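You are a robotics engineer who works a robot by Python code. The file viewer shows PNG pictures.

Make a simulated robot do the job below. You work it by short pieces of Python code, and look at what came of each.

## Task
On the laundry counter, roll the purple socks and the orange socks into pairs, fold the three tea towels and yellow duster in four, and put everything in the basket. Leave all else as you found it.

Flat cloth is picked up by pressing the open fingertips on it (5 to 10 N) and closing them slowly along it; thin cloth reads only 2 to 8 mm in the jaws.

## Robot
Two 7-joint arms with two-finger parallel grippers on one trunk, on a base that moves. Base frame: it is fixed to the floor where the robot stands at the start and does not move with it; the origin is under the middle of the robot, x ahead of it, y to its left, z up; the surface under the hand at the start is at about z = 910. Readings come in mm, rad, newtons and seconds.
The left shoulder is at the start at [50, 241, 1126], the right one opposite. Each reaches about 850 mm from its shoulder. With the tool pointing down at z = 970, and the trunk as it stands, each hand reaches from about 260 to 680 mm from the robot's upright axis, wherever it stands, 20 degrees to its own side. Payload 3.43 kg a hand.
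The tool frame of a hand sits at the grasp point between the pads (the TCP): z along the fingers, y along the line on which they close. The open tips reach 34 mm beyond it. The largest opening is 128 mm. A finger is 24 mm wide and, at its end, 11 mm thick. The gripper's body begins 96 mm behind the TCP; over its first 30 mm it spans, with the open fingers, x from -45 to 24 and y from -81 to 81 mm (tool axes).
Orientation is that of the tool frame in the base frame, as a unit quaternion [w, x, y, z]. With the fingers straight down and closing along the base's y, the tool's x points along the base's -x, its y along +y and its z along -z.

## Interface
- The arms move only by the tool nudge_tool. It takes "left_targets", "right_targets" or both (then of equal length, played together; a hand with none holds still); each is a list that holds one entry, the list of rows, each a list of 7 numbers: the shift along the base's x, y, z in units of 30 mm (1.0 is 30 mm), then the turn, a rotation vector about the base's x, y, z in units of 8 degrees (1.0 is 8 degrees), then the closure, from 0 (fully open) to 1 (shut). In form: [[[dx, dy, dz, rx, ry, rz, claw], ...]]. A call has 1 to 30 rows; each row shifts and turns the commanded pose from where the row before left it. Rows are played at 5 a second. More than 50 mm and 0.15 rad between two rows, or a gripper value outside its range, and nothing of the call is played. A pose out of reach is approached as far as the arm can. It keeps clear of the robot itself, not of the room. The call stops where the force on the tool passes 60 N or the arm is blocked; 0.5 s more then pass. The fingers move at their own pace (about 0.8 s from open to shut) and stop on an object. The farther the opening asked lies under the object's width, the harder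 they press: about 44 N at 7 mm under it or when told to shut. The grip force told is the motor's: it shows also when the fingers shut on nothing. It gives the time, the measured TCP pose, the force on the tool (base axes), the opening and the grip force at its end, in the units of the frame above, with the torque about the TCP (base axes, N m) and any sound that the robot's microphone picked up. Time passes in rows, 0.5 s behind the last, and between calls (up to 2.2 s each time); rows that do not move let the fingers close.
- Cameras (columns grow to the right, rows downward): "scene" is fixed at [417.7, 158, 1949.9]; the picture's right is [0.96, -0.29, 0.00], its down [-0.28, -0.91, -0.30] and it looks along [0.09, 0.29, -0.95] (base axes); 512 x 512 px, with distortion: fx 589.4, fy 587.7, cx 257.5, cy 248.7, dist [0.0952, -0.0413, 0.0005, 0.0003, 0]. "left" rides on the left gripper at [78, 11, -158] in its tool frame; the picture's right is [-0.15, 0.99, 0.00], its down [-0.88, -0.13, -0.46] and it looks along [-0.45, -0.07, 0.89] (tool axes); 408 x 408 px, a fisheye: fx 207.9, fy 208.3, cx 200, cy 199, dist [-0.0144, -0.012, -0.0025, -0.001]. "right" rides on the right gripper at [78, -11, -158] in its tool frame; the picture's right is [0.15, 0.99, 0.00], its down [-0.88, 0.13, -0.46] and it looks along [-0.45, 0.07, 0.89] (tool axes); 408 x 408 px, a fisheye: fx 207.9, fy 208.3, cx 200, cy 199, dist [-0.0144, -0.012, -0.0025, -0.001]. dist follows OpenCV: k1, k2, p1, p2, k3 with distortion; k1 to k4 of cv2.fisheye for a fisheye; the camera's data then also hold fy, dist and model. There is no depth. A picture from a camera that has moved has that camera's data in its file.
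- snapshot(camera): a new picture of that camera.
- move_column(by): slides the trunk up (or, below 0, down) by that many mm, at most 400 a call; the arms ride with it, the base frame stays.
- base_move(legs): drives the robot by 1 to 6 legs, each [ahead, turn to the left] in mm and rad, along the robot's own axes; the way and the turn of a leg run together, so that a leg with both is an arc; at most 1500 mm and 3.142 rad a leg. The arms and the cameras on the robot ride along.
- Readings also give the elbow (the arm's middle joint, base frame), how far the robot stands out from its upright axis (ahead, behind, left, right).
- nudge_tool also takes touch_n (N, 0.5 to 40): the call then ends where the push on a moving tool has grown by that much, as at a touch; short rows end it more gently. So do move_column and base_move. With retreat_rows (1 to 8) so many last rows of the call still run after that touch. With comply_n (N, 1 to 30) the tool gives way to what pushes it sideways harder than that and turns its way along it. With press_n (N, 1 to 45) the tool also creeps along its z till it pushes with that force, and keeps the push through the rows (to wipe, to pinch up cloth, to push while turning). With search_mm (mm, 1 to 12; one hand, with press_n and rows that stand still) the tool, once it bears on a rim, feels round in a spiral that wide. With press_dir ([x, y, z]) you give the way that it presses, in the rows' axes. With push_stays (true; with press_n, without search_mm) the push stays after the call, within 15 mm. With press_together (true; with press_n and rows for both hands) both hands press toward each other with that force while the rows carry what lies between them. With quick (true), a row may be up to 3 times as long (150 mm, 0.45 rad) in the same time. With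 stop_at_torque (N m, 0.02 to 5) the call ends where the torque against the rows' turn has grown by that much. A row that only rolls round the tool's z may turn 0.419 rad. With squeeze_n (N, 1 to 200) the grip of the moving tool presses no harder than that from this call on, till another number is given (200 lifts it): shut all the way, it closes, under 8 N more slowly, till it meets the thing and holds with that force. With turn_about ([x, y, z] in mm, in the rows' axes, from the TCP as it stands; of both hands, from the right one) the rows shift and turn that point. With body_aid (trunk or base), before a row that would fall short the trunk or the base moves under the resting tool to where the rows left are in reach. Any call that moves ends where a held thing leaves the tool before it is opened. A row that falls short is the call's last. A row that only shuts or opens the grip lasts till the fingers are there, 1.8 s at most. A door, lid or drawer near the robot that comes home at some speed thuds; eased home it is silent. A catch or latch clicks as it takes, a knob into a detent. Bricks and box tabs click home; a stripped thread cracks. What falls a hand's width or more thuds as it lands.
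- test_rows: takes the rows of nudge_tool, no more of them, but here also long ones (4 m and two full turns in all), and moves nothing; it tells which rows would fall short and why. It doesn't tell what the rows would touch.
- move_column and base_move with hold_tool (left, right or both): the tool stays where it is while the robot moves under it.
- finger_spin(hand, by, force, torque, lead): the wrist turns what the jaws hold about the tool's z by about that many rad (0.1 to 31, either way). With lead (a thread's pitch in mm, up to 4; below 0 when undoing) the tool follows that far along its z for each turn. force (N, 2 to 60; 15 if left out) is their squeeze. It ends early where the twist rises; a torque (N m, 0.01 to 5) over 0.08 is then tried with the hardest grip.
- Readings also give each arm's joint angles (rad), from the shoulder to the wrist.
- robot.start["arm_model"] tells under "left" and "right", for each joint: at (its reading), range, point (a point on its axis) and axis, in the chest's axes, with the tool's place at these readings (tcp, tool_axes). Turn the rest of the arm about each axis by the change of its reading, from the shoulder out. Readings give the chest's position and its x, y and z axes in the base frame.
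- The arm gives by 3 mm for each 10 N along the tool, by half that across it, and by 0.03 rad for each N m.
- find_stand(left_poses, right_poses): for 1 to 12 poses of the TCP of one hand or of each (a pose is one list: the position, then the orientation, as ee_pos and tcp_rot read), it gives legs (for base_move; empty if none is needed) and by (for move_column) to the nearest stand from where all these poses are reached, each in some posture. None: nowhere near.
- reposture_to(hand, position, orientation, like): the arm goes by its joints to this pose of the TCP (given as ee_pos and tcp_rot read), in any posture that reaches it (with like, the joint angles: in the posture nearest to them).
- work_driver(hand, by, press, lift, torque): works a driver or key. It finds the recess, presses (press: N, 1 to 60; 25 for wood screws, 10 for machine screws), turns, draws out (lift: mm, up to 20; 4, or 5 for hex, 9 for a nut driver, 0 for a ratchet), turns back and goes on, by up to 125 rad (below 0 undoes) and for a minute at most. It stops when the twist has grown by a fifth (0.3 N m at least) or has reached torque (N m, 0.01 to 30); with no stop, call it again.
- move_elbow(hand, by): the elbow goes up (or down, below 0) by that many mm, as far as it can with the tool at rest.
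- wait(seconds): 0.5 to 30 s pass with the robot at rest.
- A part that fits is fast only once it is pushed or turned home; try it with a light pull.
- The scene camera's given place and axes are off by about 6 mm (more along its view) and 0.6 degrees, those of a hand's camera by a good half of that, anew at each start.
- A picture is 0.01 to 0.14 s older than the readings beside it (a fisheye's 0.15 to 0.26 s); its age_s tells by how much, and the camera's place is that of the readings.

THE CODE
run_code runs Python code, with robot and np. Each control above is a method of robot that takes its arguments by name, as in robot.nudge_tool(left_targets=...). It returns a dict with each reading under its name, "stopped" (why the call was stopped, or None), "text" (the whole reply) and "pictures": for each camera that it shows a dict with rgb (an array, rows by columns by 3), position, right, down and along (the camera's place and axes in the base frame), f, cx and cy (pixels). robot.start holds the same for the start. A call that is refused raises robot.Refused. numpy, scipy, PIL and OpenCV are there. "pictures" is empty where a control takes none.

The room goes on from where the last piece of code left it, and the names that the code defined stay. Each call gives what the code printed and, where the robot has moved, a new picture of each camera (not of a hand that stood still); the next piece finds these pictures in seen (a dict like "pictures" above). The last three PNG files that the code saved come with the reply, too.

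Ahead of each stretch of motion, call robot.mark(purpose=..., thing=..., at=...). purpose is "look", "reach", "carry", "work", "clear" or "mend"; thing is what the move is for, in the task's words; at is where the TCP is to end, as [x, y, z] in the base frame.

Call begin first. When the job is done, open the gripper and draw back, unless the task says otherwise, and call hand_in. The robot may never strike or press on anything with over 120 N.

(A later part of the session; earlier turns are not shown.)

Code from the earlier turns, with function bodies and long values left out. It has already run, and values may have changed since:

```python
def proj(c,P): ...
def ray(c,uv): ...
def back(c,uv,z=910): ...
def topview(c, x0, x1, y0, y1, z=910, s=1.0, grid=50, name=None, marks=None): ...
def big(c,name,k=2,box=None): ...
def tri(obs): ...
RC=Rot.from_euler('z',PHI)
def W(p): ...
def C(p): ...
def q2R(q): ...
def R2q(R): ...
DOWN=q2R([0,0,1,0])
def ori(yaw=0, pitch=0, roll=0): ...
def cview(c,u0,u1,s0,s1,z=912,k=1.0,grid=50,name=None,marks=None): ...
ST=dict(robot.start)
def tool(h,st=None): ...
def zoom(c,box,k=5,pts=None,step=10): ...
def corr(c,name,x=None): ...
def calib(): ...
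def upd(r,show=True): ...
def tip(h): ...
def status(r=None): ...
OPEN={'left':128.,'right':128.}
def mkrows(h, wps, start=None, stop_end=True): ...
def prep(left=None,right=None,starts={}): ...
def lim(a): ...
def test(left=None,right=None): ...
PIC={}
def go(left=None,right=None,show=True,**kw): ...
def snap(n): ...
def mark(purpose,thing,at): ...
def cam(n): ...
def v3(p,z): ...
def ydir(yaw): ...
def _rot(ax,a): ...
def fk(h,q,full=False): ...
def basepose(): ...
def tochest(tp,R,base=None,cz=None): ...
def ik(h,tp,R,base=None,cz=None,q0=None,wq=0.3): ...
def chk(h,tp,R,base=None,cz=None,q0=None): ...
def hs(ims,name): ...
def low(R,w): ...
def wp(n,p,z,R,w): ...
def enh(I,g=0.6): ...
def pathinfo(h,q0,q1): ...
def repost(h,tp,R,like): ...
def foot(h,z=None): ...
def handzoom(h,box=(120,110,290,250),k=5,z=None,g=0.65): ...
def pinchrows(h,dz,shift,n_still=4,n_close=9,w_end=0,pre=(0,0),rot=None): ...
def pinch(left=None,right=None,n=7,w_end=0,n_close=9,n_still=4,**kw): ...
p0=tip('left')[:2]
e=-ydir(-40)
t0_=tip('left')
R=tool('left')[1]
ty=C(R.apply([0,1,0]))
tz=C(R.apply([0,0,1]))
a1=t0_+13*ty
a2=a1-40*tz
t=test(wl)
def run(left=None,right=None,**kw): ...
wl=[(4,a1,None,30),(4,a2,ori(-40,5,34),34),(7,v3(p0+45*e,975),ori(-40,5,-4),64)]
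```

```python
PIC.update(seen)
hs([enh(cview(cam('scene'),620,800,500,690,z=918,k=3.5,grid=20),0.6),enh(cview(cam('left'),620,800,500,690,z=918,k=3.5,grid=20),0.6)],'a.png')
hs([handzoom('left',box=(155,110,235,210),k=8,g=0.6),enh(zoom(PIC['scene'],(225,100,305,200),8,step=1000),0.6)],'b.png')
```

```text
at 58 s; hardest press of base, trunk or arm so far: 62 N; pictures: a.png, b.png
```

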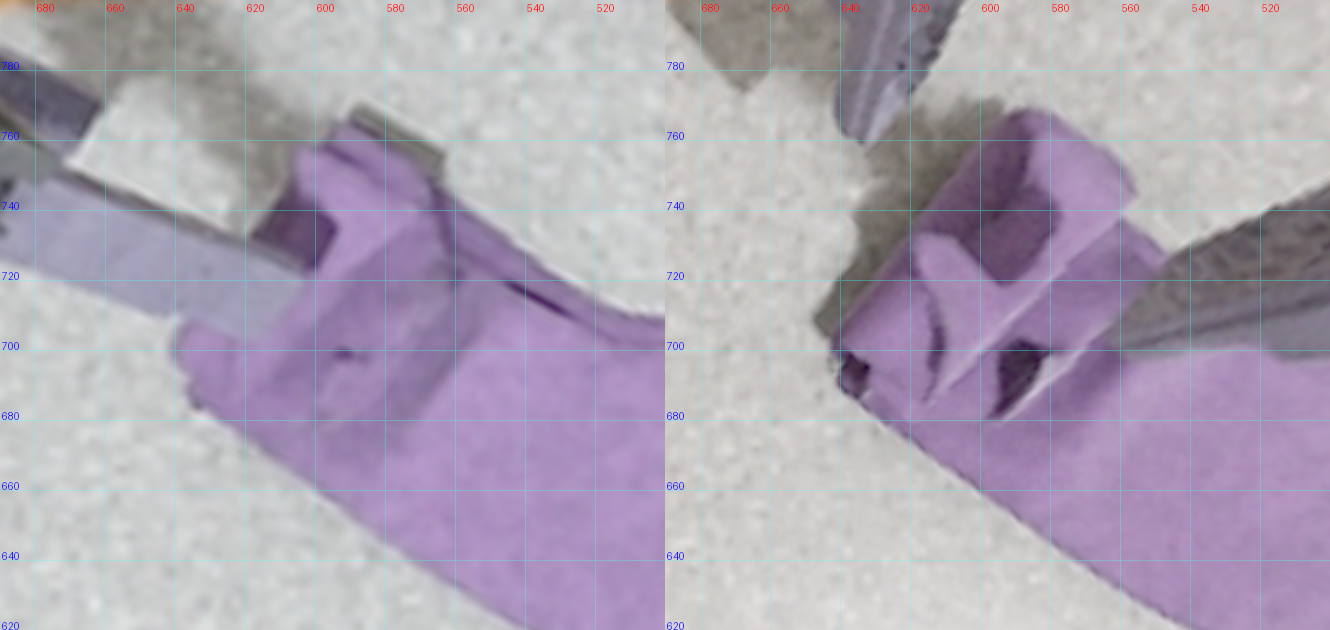

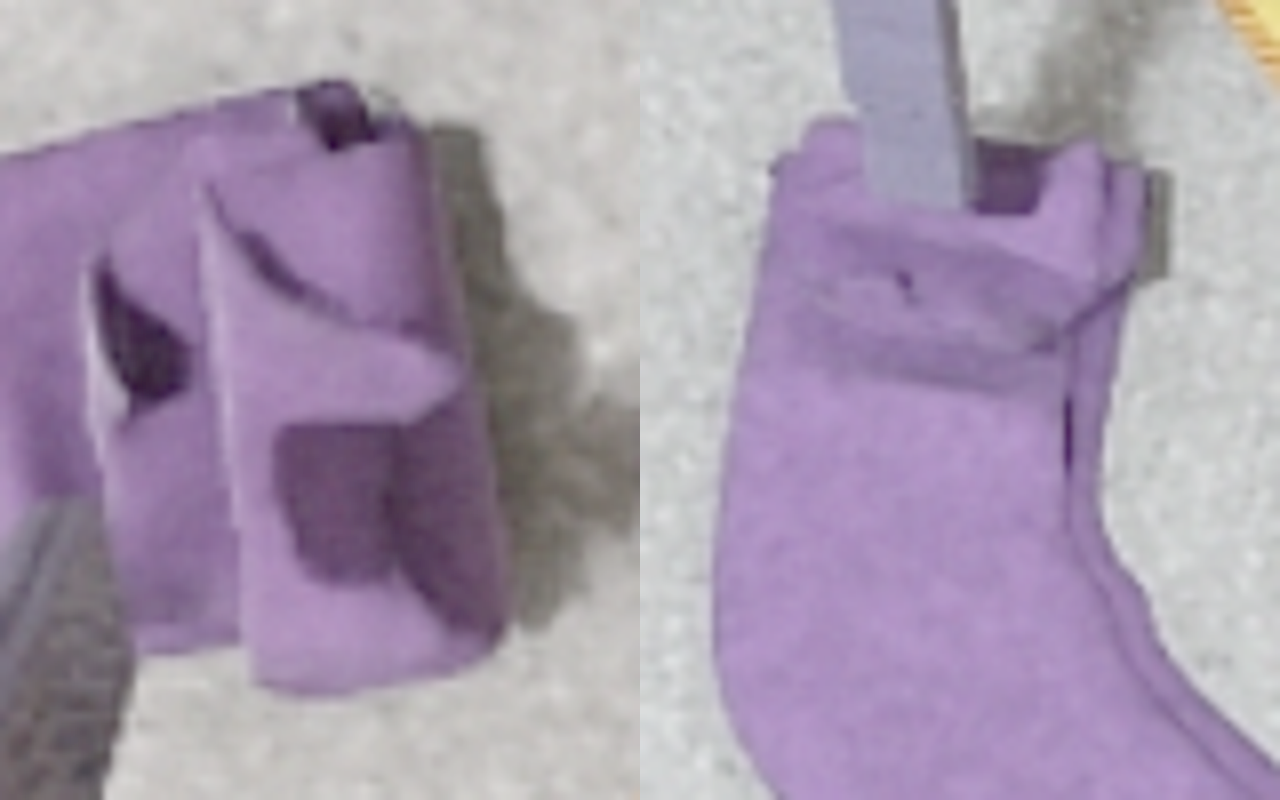

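```python
def fpose(c,e,x,z,R,w,sg):
    # tip centre such that the inner tip edge of finger sg lies at c+x*e, and that finger's lowest corner at z
    Rc=RC.inv()*R; y=Rc.apply([0,1,0])
    p=v3(np.array(c)+x*np.array(e),0)-sg*w/2*y
    pts=Rc.apply([[a,sg*b,0] for a in(-12,12) for b in(w/2,w/2+9)])
    p[2]=z-pts[:,2].min()
    return p
def lead(a,k=1):
    for key in a:
        rows=np.array(a[key][0]); rows[:-k,6]=rows[k:,6].copy(); a[key]=[rows.tolist()]
    return a
def run(left=None,right=None,ld=0,show=True,**kw):
    a,we=prep(left,right); L=lim(a)
    if any(v[0]>30 or v[1]>49.5 or v[2]>0.149 for v in L.values()): print('LIMIT',L); return None
    if ld: a=lead(a,ld)
    t=robot.test_rows(**a)
    if 'every row' not in t['text']: print(t['text']); return None
    r=robot.nudge_tool(**a,**kw); OPEN.update(we)
    return upd(r,show or bool(r['stopped']))
c=np.array([729,617.]); yaw=-38; e=-ydir(yaw)
def fw(n,x,z,roll,w,sg,yw=None,pit=3): 
    R=ori(yaw if yw is None else yw,pit,roll); return (n,fpose(c,e,x,z,R,w,sg),R,w)
wl=[fw(3,61,945,-3,68,-1),fw(3,61,916,-2.5,68,-1),fw(3,54,914,-2,50,-1),fw(2,54,913.5,10,48,-1),fw(2,54,913.5,25,46,-1),fw(4,54,913.5,46,44,-1)]
r=run(wl,ld=1)
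snap('left'); snap('right'); hs([handzoom('left',k=4),enh(zoom(PIC['right'],(300,100,408,240),4,step=1000))],'a.png')
```

```text
| left joints allow a turn about the tool's z of: [3.142, -2.618]
  | hardest press of base, trunk or arm so far: 62 N
  | stops so far: 3
left tip [705.1 585.4 937.9] yaw/roll/pitch [-37.3  46.1   3.6] w 42.9 F [-0.1  2.5  1.3] g 0.2 q [ 1.14  1.6  -1.16  2.24  0.78 -1.75  0.26]
right tip [691.6 132.1 983.3] yaw/roll/pitch [-6.3  5.9 19.9] w 50.2 F [ 0.1 -0.2 -0.2] g 0.1 q [ 1.99 -0.12 -1.8   1.17  1.82 -1.23  1.04]
t 61.7 base [144. 191.] -20.7 chest z 1126.2
at 62 s; hardest press of base, trunk or arm so far: 62 N; pictures: scene, left, a.png
```

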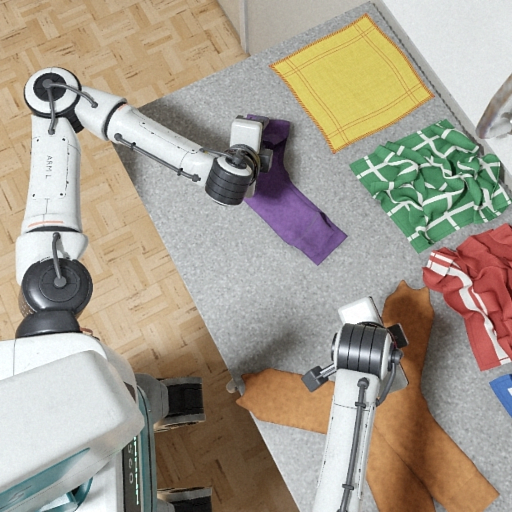

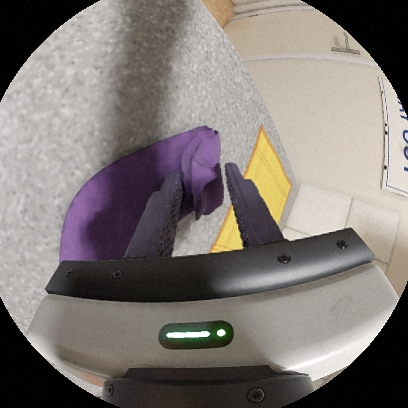

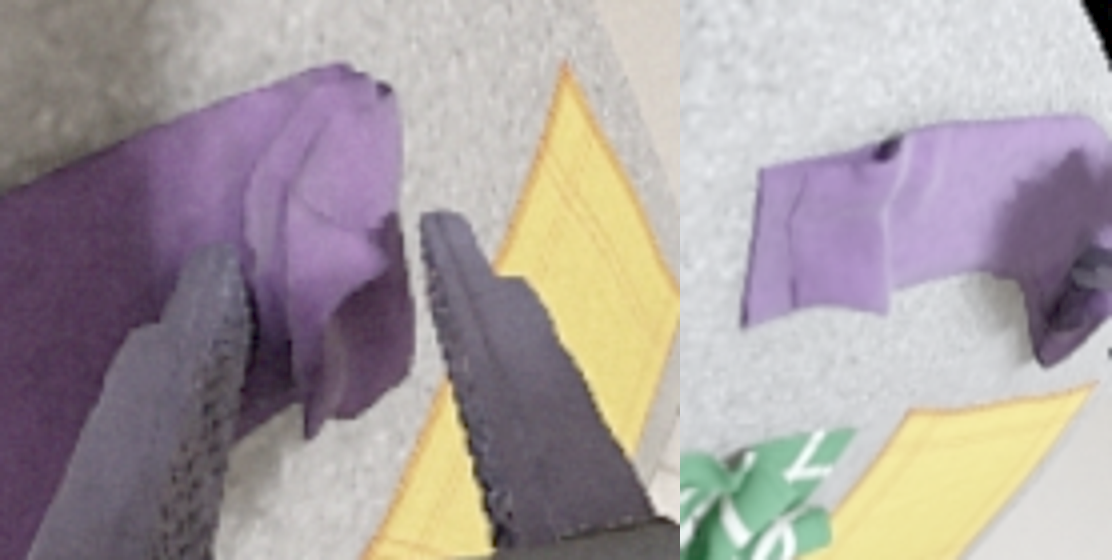

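```python
wl=[fw(3,52,932,30,46,-1),fw(5,32,945,-6,42,-1),fw(4,27,932,-14,38,-1)]
r=run(wl,ld=1)
snap('left'); handzoom('left',box=(150,110,260,220),k=7,z=915).save('a.png')
```

```text
| left joints allow a turn about the tool's z of: [2.269, -3.491]
  | hardest press of base, trunk or arm so far: 62 N
  | stops so far: 3
left tip [723.5 611.3 926.1] yaw/roll/pitch [-38.5 -13.8   2.9] w 38.7 F [-0.1  0.6 -0.3] g 0.1 q [ 1.3   1.34 -0.96  1.01  1.56 -1.94 -0.61]
right tip [691.8 132.1 983.2] yaw/roll/pitch [-6.3  5.9 19.9] w 50.2 F [-0.3  0.3 -0.2] g 0.0 q [ 1.99 -0.12 -1.8   1.17  1.82 -1.23  1.04]
t 64.6 base [144. 191.] -20.7 chest z 1126.2
at 65 s; hardest press of base, trunk or arm so far: 62 N; pictures: scene, left, a.png
```

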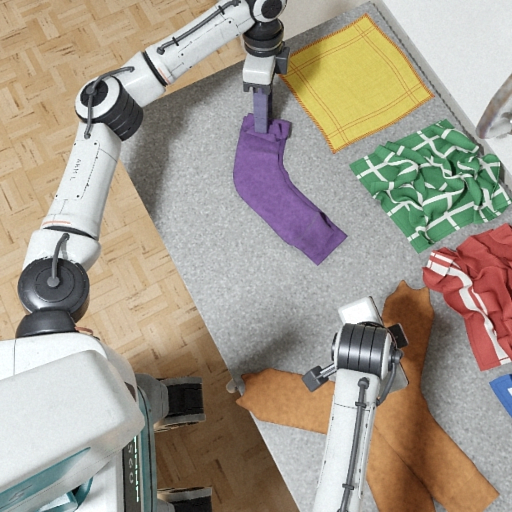

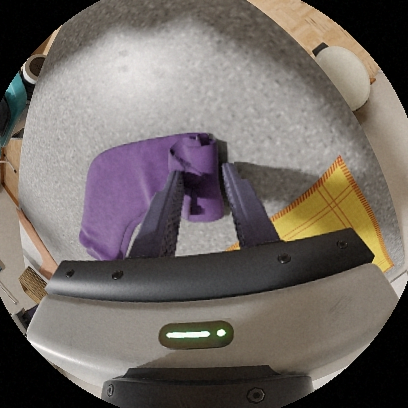

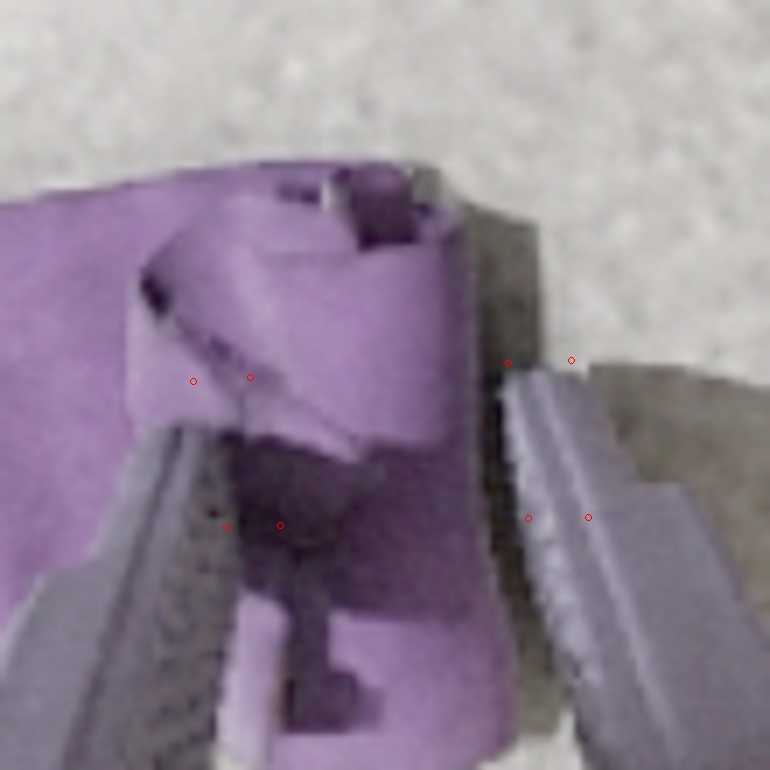

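```python
r=pinch(left=(-6,14*e,-3*e),n=5,n_close=7,n_still=3,squeeze_n=12)
snap('left'); handzoom('left',box=(150,110,260,220),k=7).save('a.png')
```

```text
| left joints allow a turn about the tool's z of: [2.443, -3.491]
  | hardest press of base, trunk or arm so far: 62 N
  | stops so far: 3
left tip [716.7 601.7 918. ] yaw/roll/pitch [-38.5 -14.5   3.2] w 10.4 F [-1.  -0.   5.4] g 11.5 q [ 1.25  1.37 -0.95  1.08  1.62 -1.91 -0.57]
right tip [691.3 131.7 983.5] yaw/roll/pitch [-6.3  6.  20. ] w 50.2 F [ 0.7 -0.2  0.3] g 0.0 q [ 1.99 -0.12 -1.8   1.17  1.82 -1.23  1.04]
t 68.2 base [144. 191.] -20.7 chest z 1126.2
at 68 s; hardest press of base, trunk or arm so far: 62 N; pictures: scene, left, a.png
```

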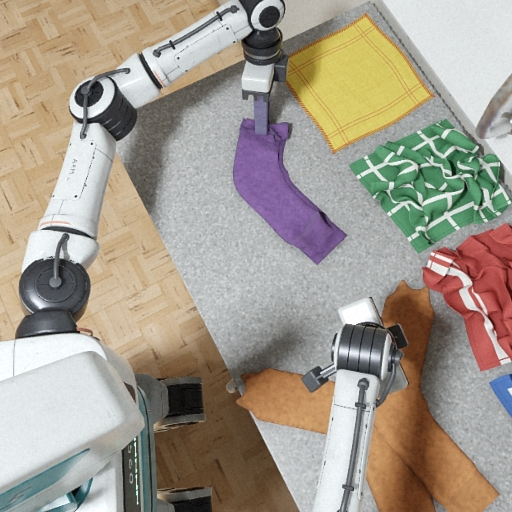

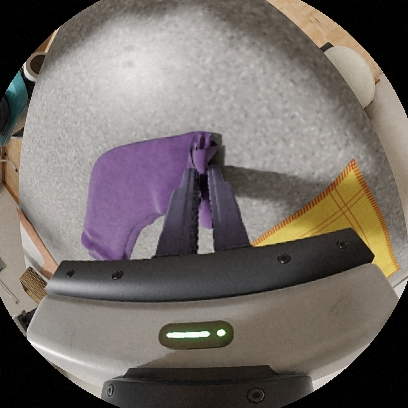

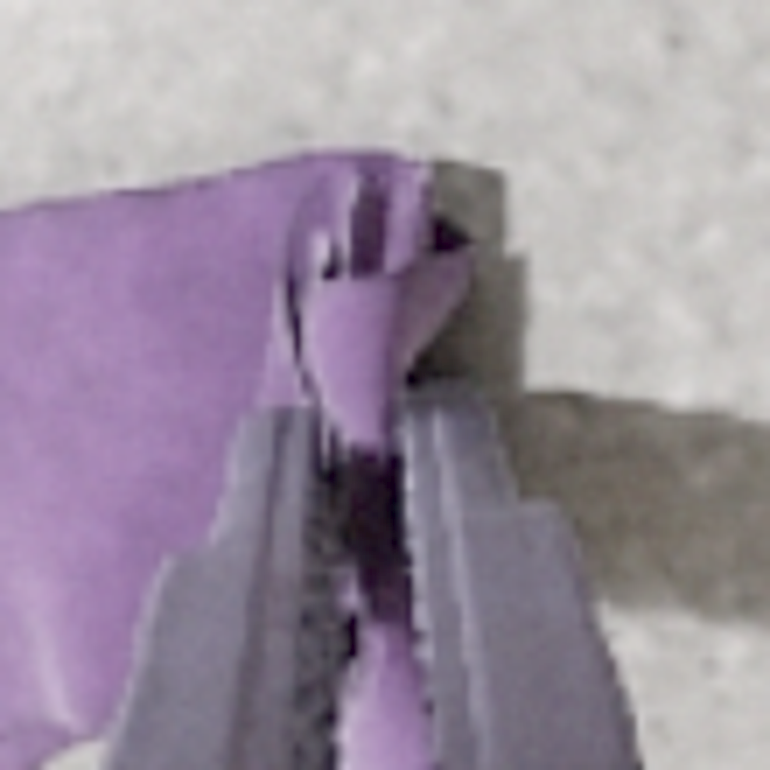

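```python
p0=tip('left')[:2]
wl=[(3,v3(p0+8*e,938),ori(-38,3,0),0),(3,v3(p0+30*e,946),ori(-37,3,21),0),wp(5,p0+52*e,920,ori(-35,3,46),0)]
wl[-1]=(5,wl[-1][1]+[0,0,3],wl[-1][2],0)
r=run(wl)
snap('left'); A=handzoom('left',box=(150,100,260,210),k=5)
def release(h,w1=32,back_=38,nxt=None,sg=1,roll2=None):
    t0_=tip(h); R=tool(h)[1]; w0=ST[h+'_grip_width']
    ty=C(R.apply([0,1,0])); tz=C(R.apply([0,0,1]))
    a1=t0_+sg*(w1-w0)/2*ty; a2=a1-back_*tz
    OPEN[h]=w0
    return [(4,a1,None,w1),(4,a2,roll2,w1+4)]
wl=release('left',roll2=ori(-34,3,38))+[(7,v3(p0+36*e,968),ori(-32,3,-12),44)]
r=run(wl,ld=1)
snap('left'); hs([A,handzoom('left',box=(150,100,260,210),k=5),enh(zoom(snap('scene'),(215,110,305,220),5,step=1000),0.6)],'a.png')
```

```text
| left joints allow a turn about the tool's z of: [3.316, -2.618]
  | hardest press of base, trunk or arm so far: 62 N
  | stops so far: 3
left tip [684.5 561.4 928.4] yaw/roll/pitch [-34.7  46.4   2.8] w 9.6 F [0.4 0.9 1.3] g 7.9 q [ 1.04  1.51 -1.07  2.3   0.77 -1.9   0.38]
right tip [691.9 132.1 983.2] yaw/roll/pitch [-6.3  5.9 19.9] w 50.2 F [0.5 0.1 0.3] g 0.1 q [ 1.99 -0.12 -1.8   1.17  1.82 -1.23  1.04]
t 73.2 base [144. 191.] -20.7 chest z 1126.2
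LIMIT {'left_targets': (15, 13.4, 0.173)}
at 73 s; hardest press of base, trunk or arm so far: 62 N; pictures: scene, left, a.png
```

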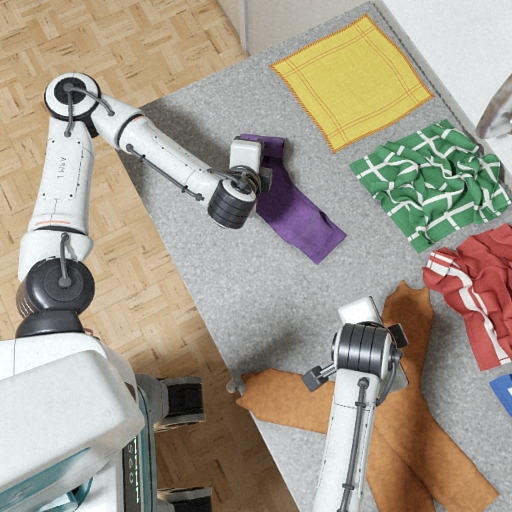

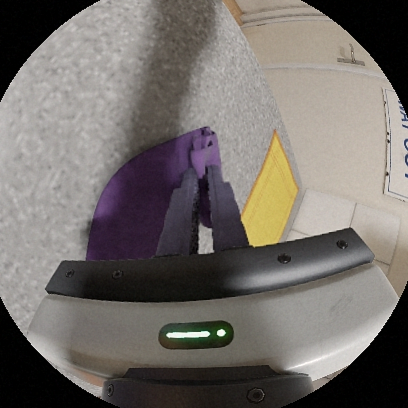

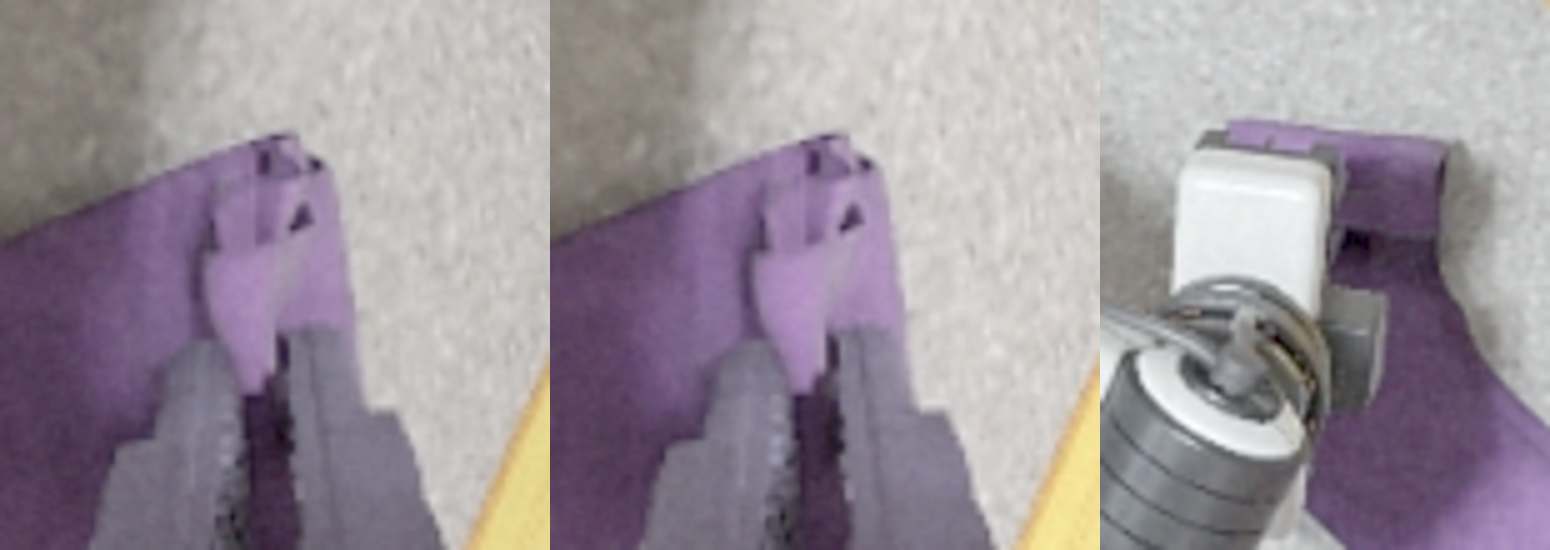

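```python
def fit(left,right):
    for it in range(40):
        a,we=prep(left,right); bad=None
        for key,v in a.items():
            rows=np.array(v[0]); m=np.maximum(np.linalg.norm(rows[:,:3],axis=1)*30/49,np.radians(np.linalg.norm(rows[:,3:6],axis=1)*8)/0.147)
            if m.max()>1: bad=int(m.argmax())
        if bad is None: return left,right
        def bump(w):
            if w is None: return None
            T=np.cumsum([x[0] for x in w]); i=int(np.searchsorted(T,bad+1)); w=list(w); w[i]=(w[i][0]+1,)+tuple(w[i][1:]); return w
        left,right=bump(left),bump(right)
    return left,right
_run0=run
def run(left=None,right=None,**kw):
    left,right=fit(left,right); return _run0(left,right,**kw)
wl=release('left',roll2=ori(-34,3,36))+[(7,v3(p0+36*e,968),ori(-32,3,-12),44)]
r=run(wl,ld=1)
snap('left'); snap('scene'); hs([handzoom('left',box=(140,100,260,220),k=6),enh(cview(cam('scene'),590,770,460,660,z=920,k=3.5,grid=20),0.6)],'a.png')
enh(cview(cam('left'),590,770,460,660,z=920,k=3.5,grid=20),0.6).save('b.png')
```

```text
| left joints allow a turn about the tool's z of: [2.618, -3.142]
  | hardest press of base, trunk or arm so far: 62 N
  | stops so far: 3
left tip [694.6 573.1 968. ] yaw/roll/pitch [-32.2 -12.1   3.2] w 43.7 F [-1.4  0.7 -0.9] g 0.0 q [ 1.22  1.45 -0.82  1.33  1.66 -1.97 -0.27]
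right tip [691.8 132.1 983.2] yaw/roll/pitch [-6.3  5.9 19.9] w 50.2 F [ 0.5 -0.6  0.8] g 0.0 q [ 1.99 -0.12 -1.8   1.17  1.82 -1.23  1.04]
t 77.0 base [144. 191.] -20.7 chest z 1126.2
at 77 s; hardest press of base, trunk or arm so far: 62 N; pictures: scene, left, a.png, b.png
```

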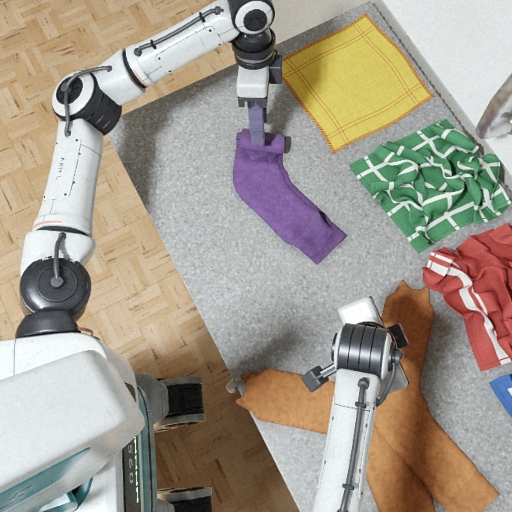

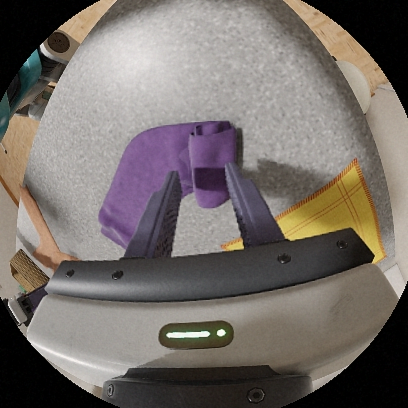

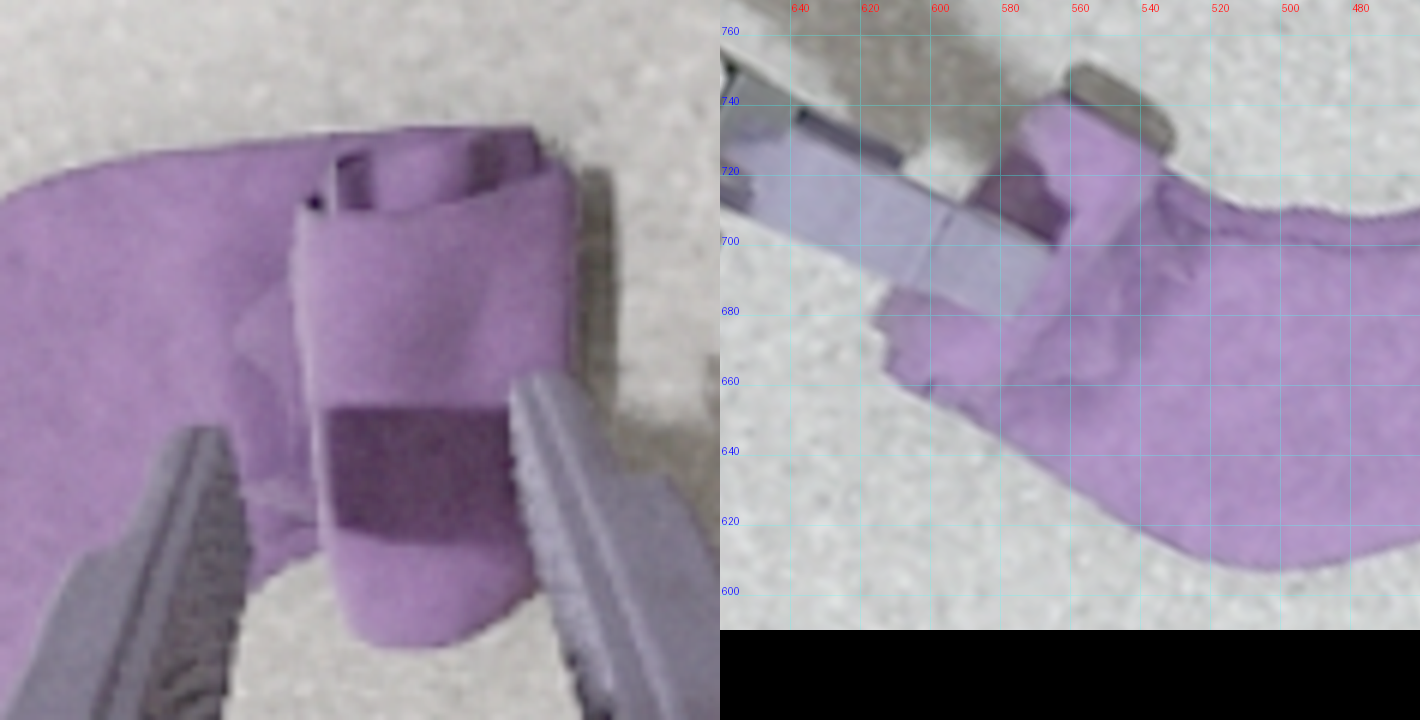

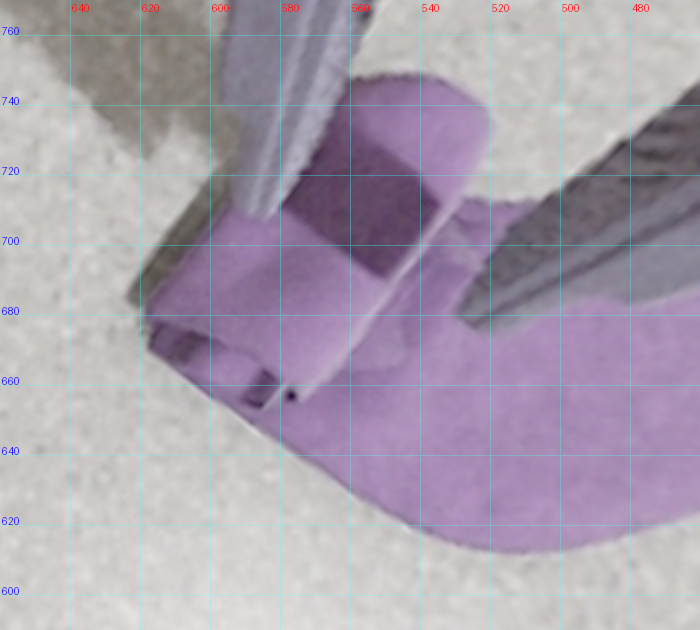

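```python
def grabrear(c_,yaw_,xi=30,w=39,zi=932,roll=-14,pit=3,n=5,sg=1,h='left'):
    global c,e,yaw
    c=np.array(c_,float); yaw=yaw_; e=-sg*ydir(yaw)
    R=ori(yaw,pit,sg*roll); p=fpose(c,e,xi,zi,R,w,-sg)
    return [(6,p,R,w)]
wl=grabrear((709,591),-38,xi=31,w=40,zi=930)
r=run(wl)
if r and not r['stopped']:
    r=pinch(left=(-6,13*e),n=5,n_close=7,n_still=3)
snap('left'); handzoom('left',box=(150,110,260,220),k=7).save('a.png')
```

```text
| left joints allow a turn about the tool's z of: [2.443, -3.316]
  | hardest press of base, trunk or arm so far: 62 N
  | stops so far: 3
left tip [701.5 582.  925.8] yaw/roll/pitch [-37.7 -13.9   3. ] w 39.8 F [ 0.4  0.8 -1.2] g 0.2 q [ 1.14  1.43 -0.85  1.24  1.66 -1.9  -0.44]
right tip [691.8 132.1 983.2] yaw/roll/pitch [-6.3  5.9 19.9] w 50.2 F [ 0.1 -0.6  0.8] g 0.1 q [ 1.99 -0.12 -1.8   1.17  1.82 -1.23  1.04]
t 78.8 base [144. 191.] -20.7 chest z 1126.2
  | left joints allow a turn about the tool's z of: [2.443, -3.316]
  | hardest press of base, trunk or arm so far: 62 N
  | stops so far: 3
left tip [694.  570.8 918.4] yaw/roll/pitch [-37.7 -14.1   3.3] w 10.1 F [0.3 1.7 6.1] g 8.5 q [ 1.1   1.46 -0.86  1.31  1.71 -1.85 -0.4 ]
right tip [691.4 131.8 983.5] yaw/roll/pitch [-6.3  6.  20. ] w 50.2 F [ 0.7 -1.3  0.5] g 0.0 q [ 1.99 -0.12 -1.8   1.17  1.82 -1.23  1.04]
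t 82.5 base [144. 191.] -20.7 chest z 1126.2
at 83 s; hardest press of base, trunk or arm so far: 62 N; pictures: scene, left, a.png
```

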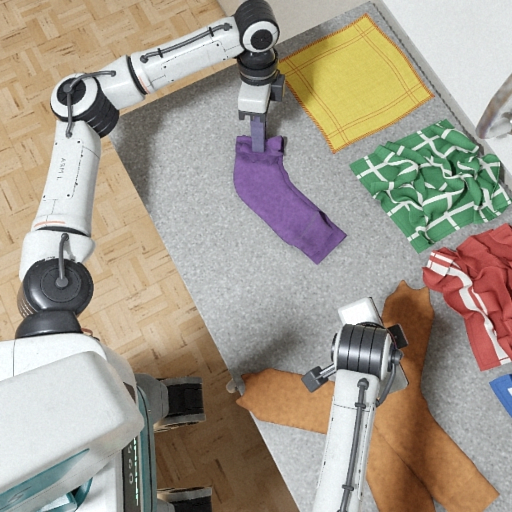

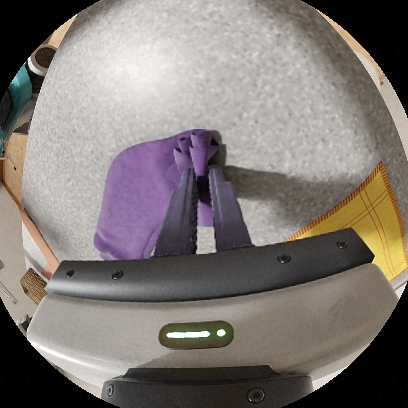

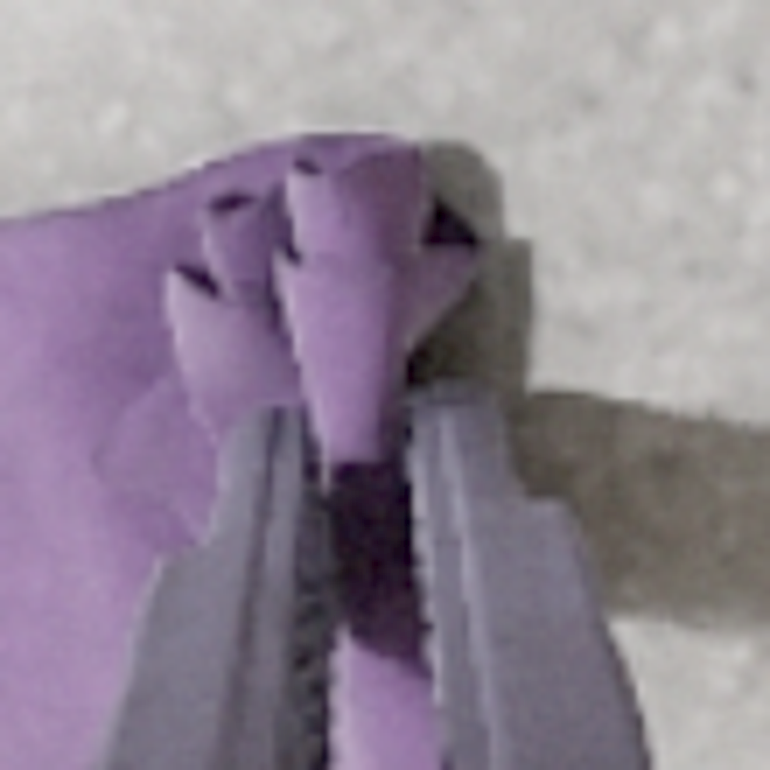

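```python
def flip(h,dest,yaw1,roll1=44,zend=922,hgt=948,pit=3,sg=1):
    p=tip(h); E=(RC.inv()*tool(h)[1]*DOWN.inv()).as_euler('ZXY',degrees=True); y0=E[0]; p0=p[:2]; dest=np.array(dest,float)
    f=lambda t:p0+(dest-p0)*t
    R=ori(yaw1,pit,sg*roll1)
    return [(3,v3(f(.15),hgt-8),ori(y0+(yaw1-y0)*.2,pit,0),0),(3,v3(f(.58),hgt),ori(y0+(yaw1-y0)*.6,pit,sg*roll1*.46),0),(5,v3(dest,zend+low(R,10)-4),R,0)]
wl=flip('left',(660,523),-17,roll1=42)
r=run(wl)
snap('left'); handzoom('left',box=(150,100,260,210),k=6).save('a.png')
```

```text
| left joints allow a turn about the tool's z of: [3.84, -2.094]
  | hardest press of base, trunk or arm so far: 62 N
  | stops so far: 3
left tip [660.7 523.7 925.8] yaw/roll/pitch [-16.8  42.3   3. ] w 7.5 F [1.3 0.7 2.1] g 18.3 q [ 1.94  1.26 -1.99  2.17  1.12 -2.01  0.84]
right tip [691.7 132.1 983.4] yaw/roll/pitch [-6.3  5.9 19.9] w 50.2 F [ 0.1  0.3 -0.5] g 0.0 q [ 1.99 -0.12 -1.8   1.17  1.82 -1.22  1.04]
t 85.4 base [144. 191.] -20.7 chest z 1126.6
at 86 s; hardest press of base, trunk or arm so far: 62 N; pictures: scene, left, a.png
```

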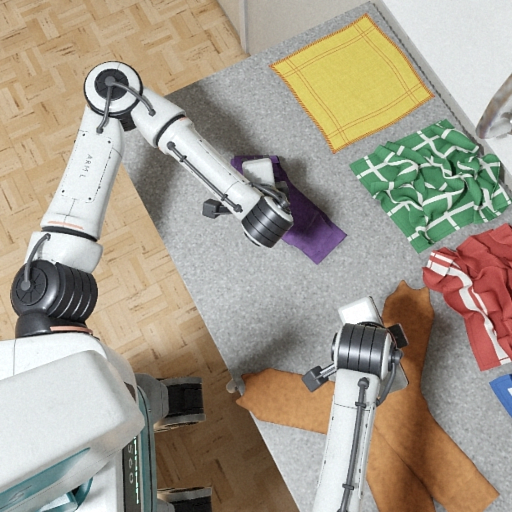

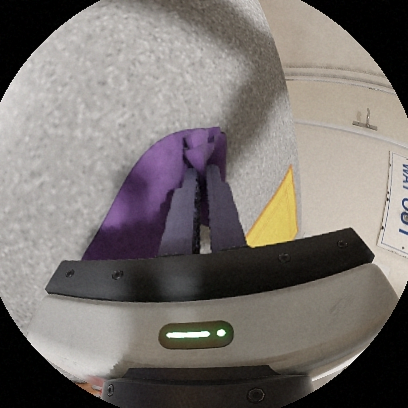

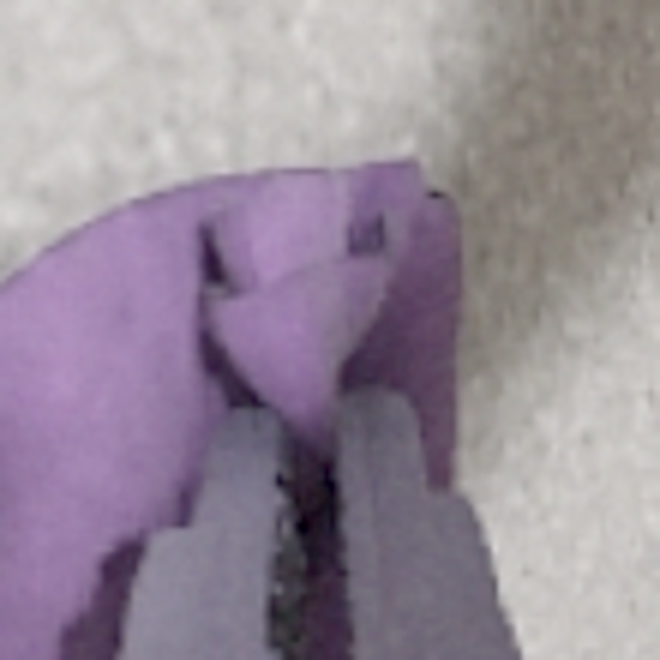

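```python
wl=release('left',roll2=ori(-15,3,30))+[(7,v3((668,540),968),ori(-14,3,-10),44)]
wr=[(15,np.array([690,-125,1030.]),ori(11,12,0),50)]
r=run(wl,wr,ld=1)
def look(h='left',ctr=(660,500),k=3.2):
    snap(h); snap('scene')
    box=(ctr[0]-95,ctr[0]+95,ctr[1]-110,ctr[1]+90)
    hs([handzoom(h,box=(140,100,260,220),k=5),enh(cview(cam(h),*box,z=922,k=k,grid=20),0.6),enh(cview(cam('scene'),*box,z=922,k=k,grid=20),0.6)],'a.png')
look(ctr=(665,520))
```

```text
| left joints allow a turn about the tool's z of: [3.142, -2.793]
  | right joints allow a turn about the tool's z of: [2.967, -3.142]
  | hardest press of base, trunk or arm so far: 62 N
  | stops so far: 3
left tip [667.9 539.8 967.1] yaw/roll/pitch [-14.4 -10.6   2.8] w 43.7 F [-0.6  0.4 -0.8] g 0.0 q [ 2.15  1.59 -1.8   1.62  1.76 -1.83  0.21]
right tip [ 690.2 -124.9 1029.8] yaw/roll/pitch [10.6  0.1 12.4] w 50.2 F [-0.4  1.2 -1.1] g 0.1 q [ 1.97  0.27 -1.76  0.96  1.9  -1.51  0.14]
t 89.3 base [144. 191.] -20.7 chest z 1127.2
at 89 s; hardest press of base, trunk or arm so far: 62 N; pictures: scene, right, left, a.png
```

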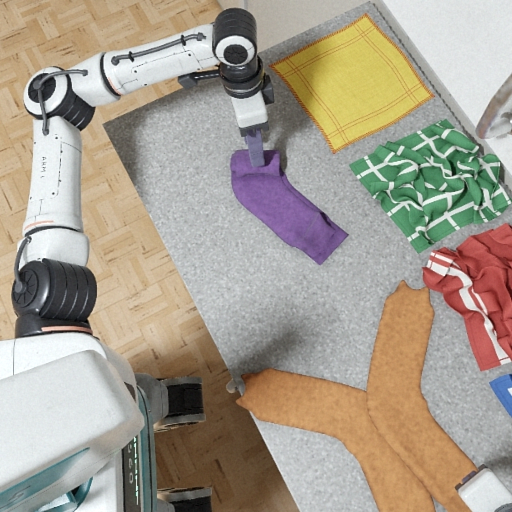

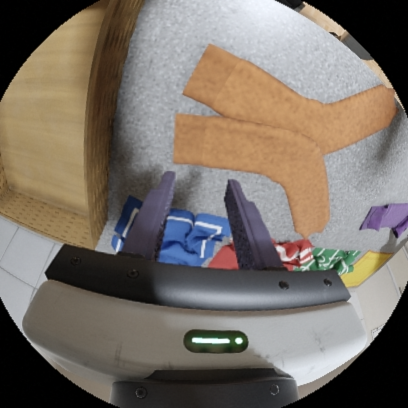

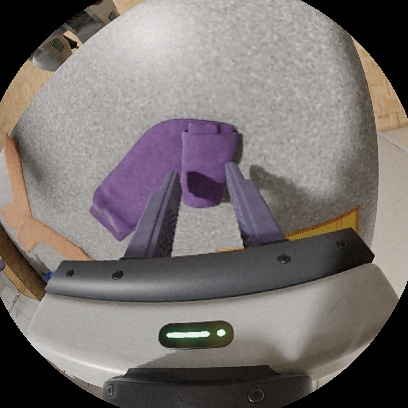

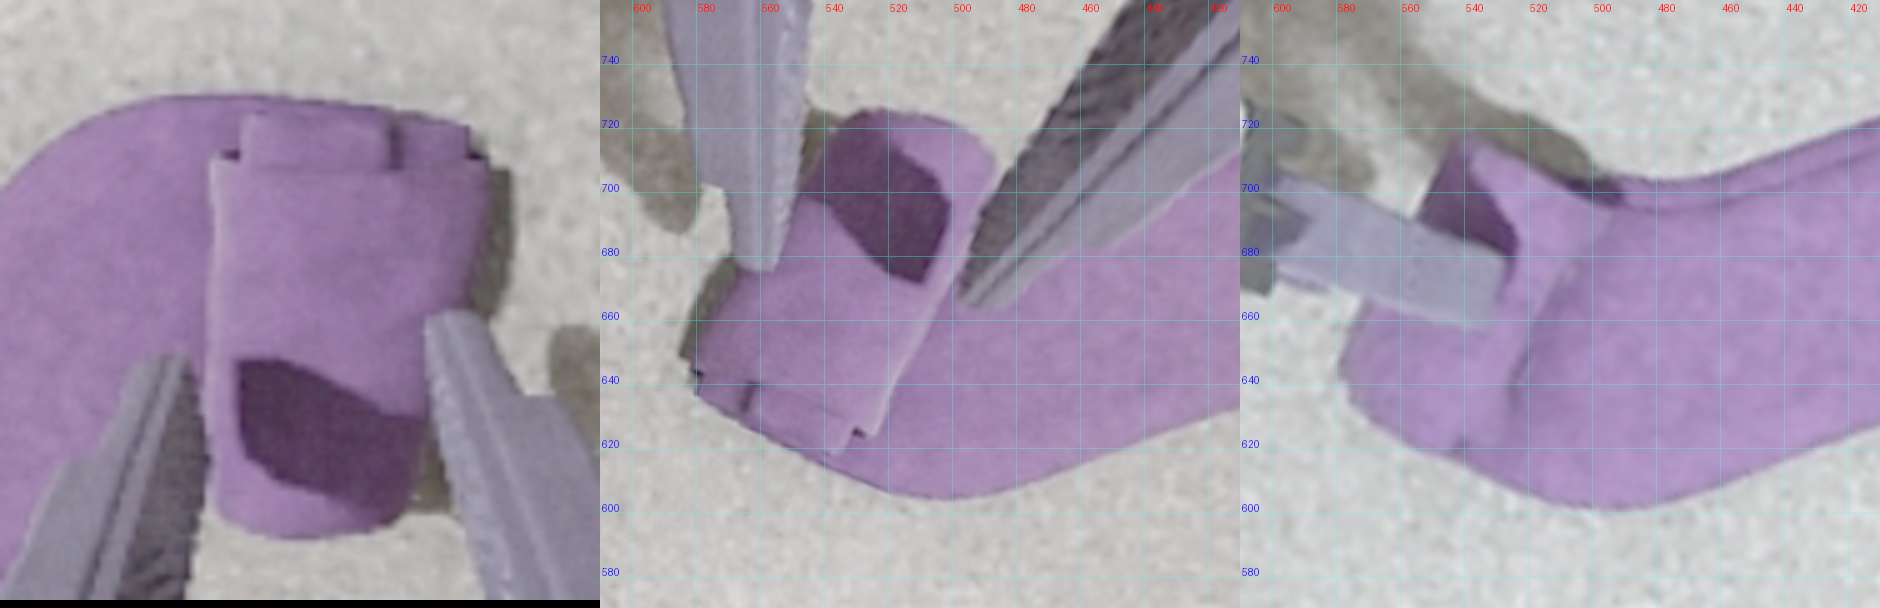

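```python
wl=grabrear((678,559),-25,xi=33,w=42,zi=930)
r=run(wl,show=False)
if r and not r['stopped']:
    r=pinch(left=(-6,13*e),n=5,n_close=7,n_still=3)
snap('left'); A=handzoom('left',box=(150,110,260,220),k=6); A.save('a.png')
```

```text
| left joints allow a turn about the tool's z of: [2.967, -2.967]
  | hardest press of base, trunk or arm so far: 62 N
  | stops so far: 3
left tip [667.2 535.4 920.5] yaw/roll/pitch [-24.9 -13.7   3.2] w 13.5 F [-0.2  1.6  6.2] g 8.2 q [ 2.04  1.6  -1.85  1.59  1.81 -1.71 -0.04]
right tip [ 690.  -124.9 1030. ] yaw/roll/pitch [10.6  0.1 12.4] w 50.2 F [-0.1  1.  -1.1] g 0.1 q [ 1.97  0.27 -1.76  0.96  1.9  -1.51  0.14]
t 94.6 base [144. 191.] -20.7 chest z 1127.2
at 95 s; hardest press of base, trunk or arm so far: 62 N; pictures: scene, left, a.png
```

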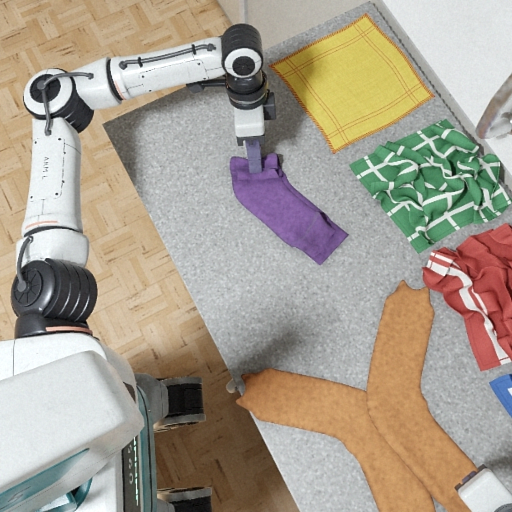

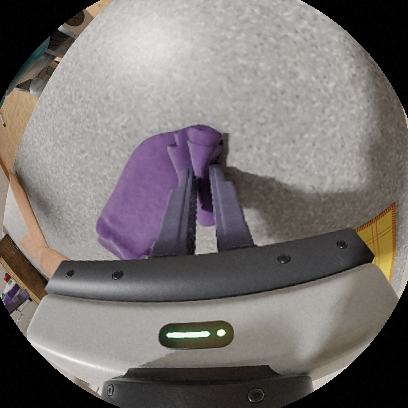

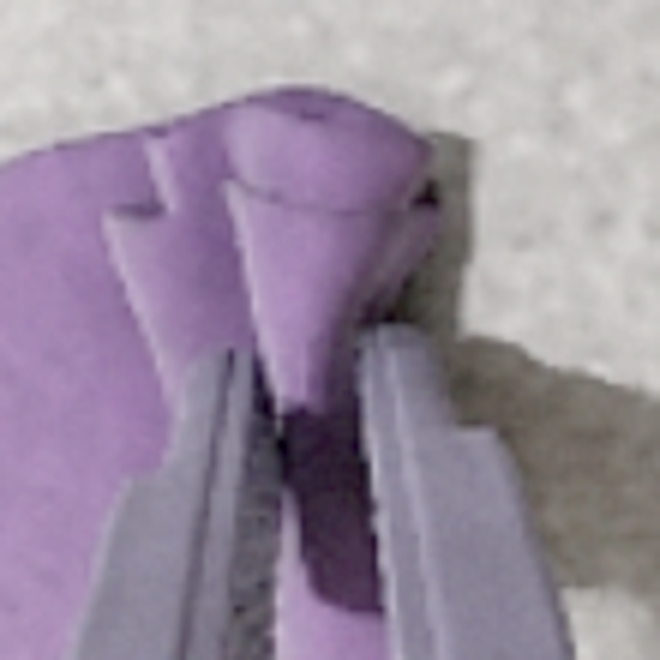

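```python
for rl,pt in((42,3),(40,8),(36,8),(32,8)):
    wl=flip('left',(655,466),2,roll1=rl,zend=925,hgt=952,pit=pt)
    r=run(wl)
    if r: break
print(rl,pt)
if r and not r['stopped']:
    snap('left'); handzoom('left',box=(150,100,260,210),k=5).save('b.png')
    wl=release('left',w1=36,roll2=ori(3,5,28))+[(6,v3((655,488),970),ori(5,3,-10),46)]
    r=run(wl,ld=1)
look(ctr=(660,455))
```

```text
| left joints allow a turn about the tool's z of: [4.189, -1.745]
  | hardest press of base, trunk or arm so far: 62 N
  | stops so far: 3
left tip [655.1 466.4 927.8] yaw/roll/pitch [ 2.3 42.1  3.2] w 9.9 F [-1.4  0.4  2. ] g 12.1 q [ 2.04  0.91 -2.17  1.9   1.51 -1.96  1.24]
right tip [ 690.4 -124.5 1030.2] yaw/roll/pitch [11.1  0.  12.4] w 50.2 F [ 0.4 -0.2  0.3] g 0.2 q [ 1.96  0.27 -1.76  0.96  1.9  -1.51  0.13]
t 97.9 base [144. 191.] -20.7 chest z 1127.8
42 3
  | left joints allow a turn about the tool's z of: [3.665, -2.269]
  | hardest press of base, trunk or arm so far: 62 N
  | stops so far: 3
left tip [655.8 488.2 969.8] yaw/roll/pitch [  4.7 -10.2   2.9] w 46.3 F [ 0.4  1.  -1.5] g 0.0 q [ 2.24  1.59 -1.88  1.84  1.76 -1.77  0.74]
right tip [ 690.3 -125.1 1029.5] yaw/roll/pitch [11.2  0.1 12.3] w 50.2 F [0.1 0.5 0.8] g 0.2 q [ 1.96  0.27 -1.76  0.96  1.9  -1.51  0.13]
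t 101.1 base [144. 191.] -20.7 chest z 1127.7
at 101 s; hardest press of base, trunk or arm so far: 62 N; pictures: scene, left, b.png, a.png
```

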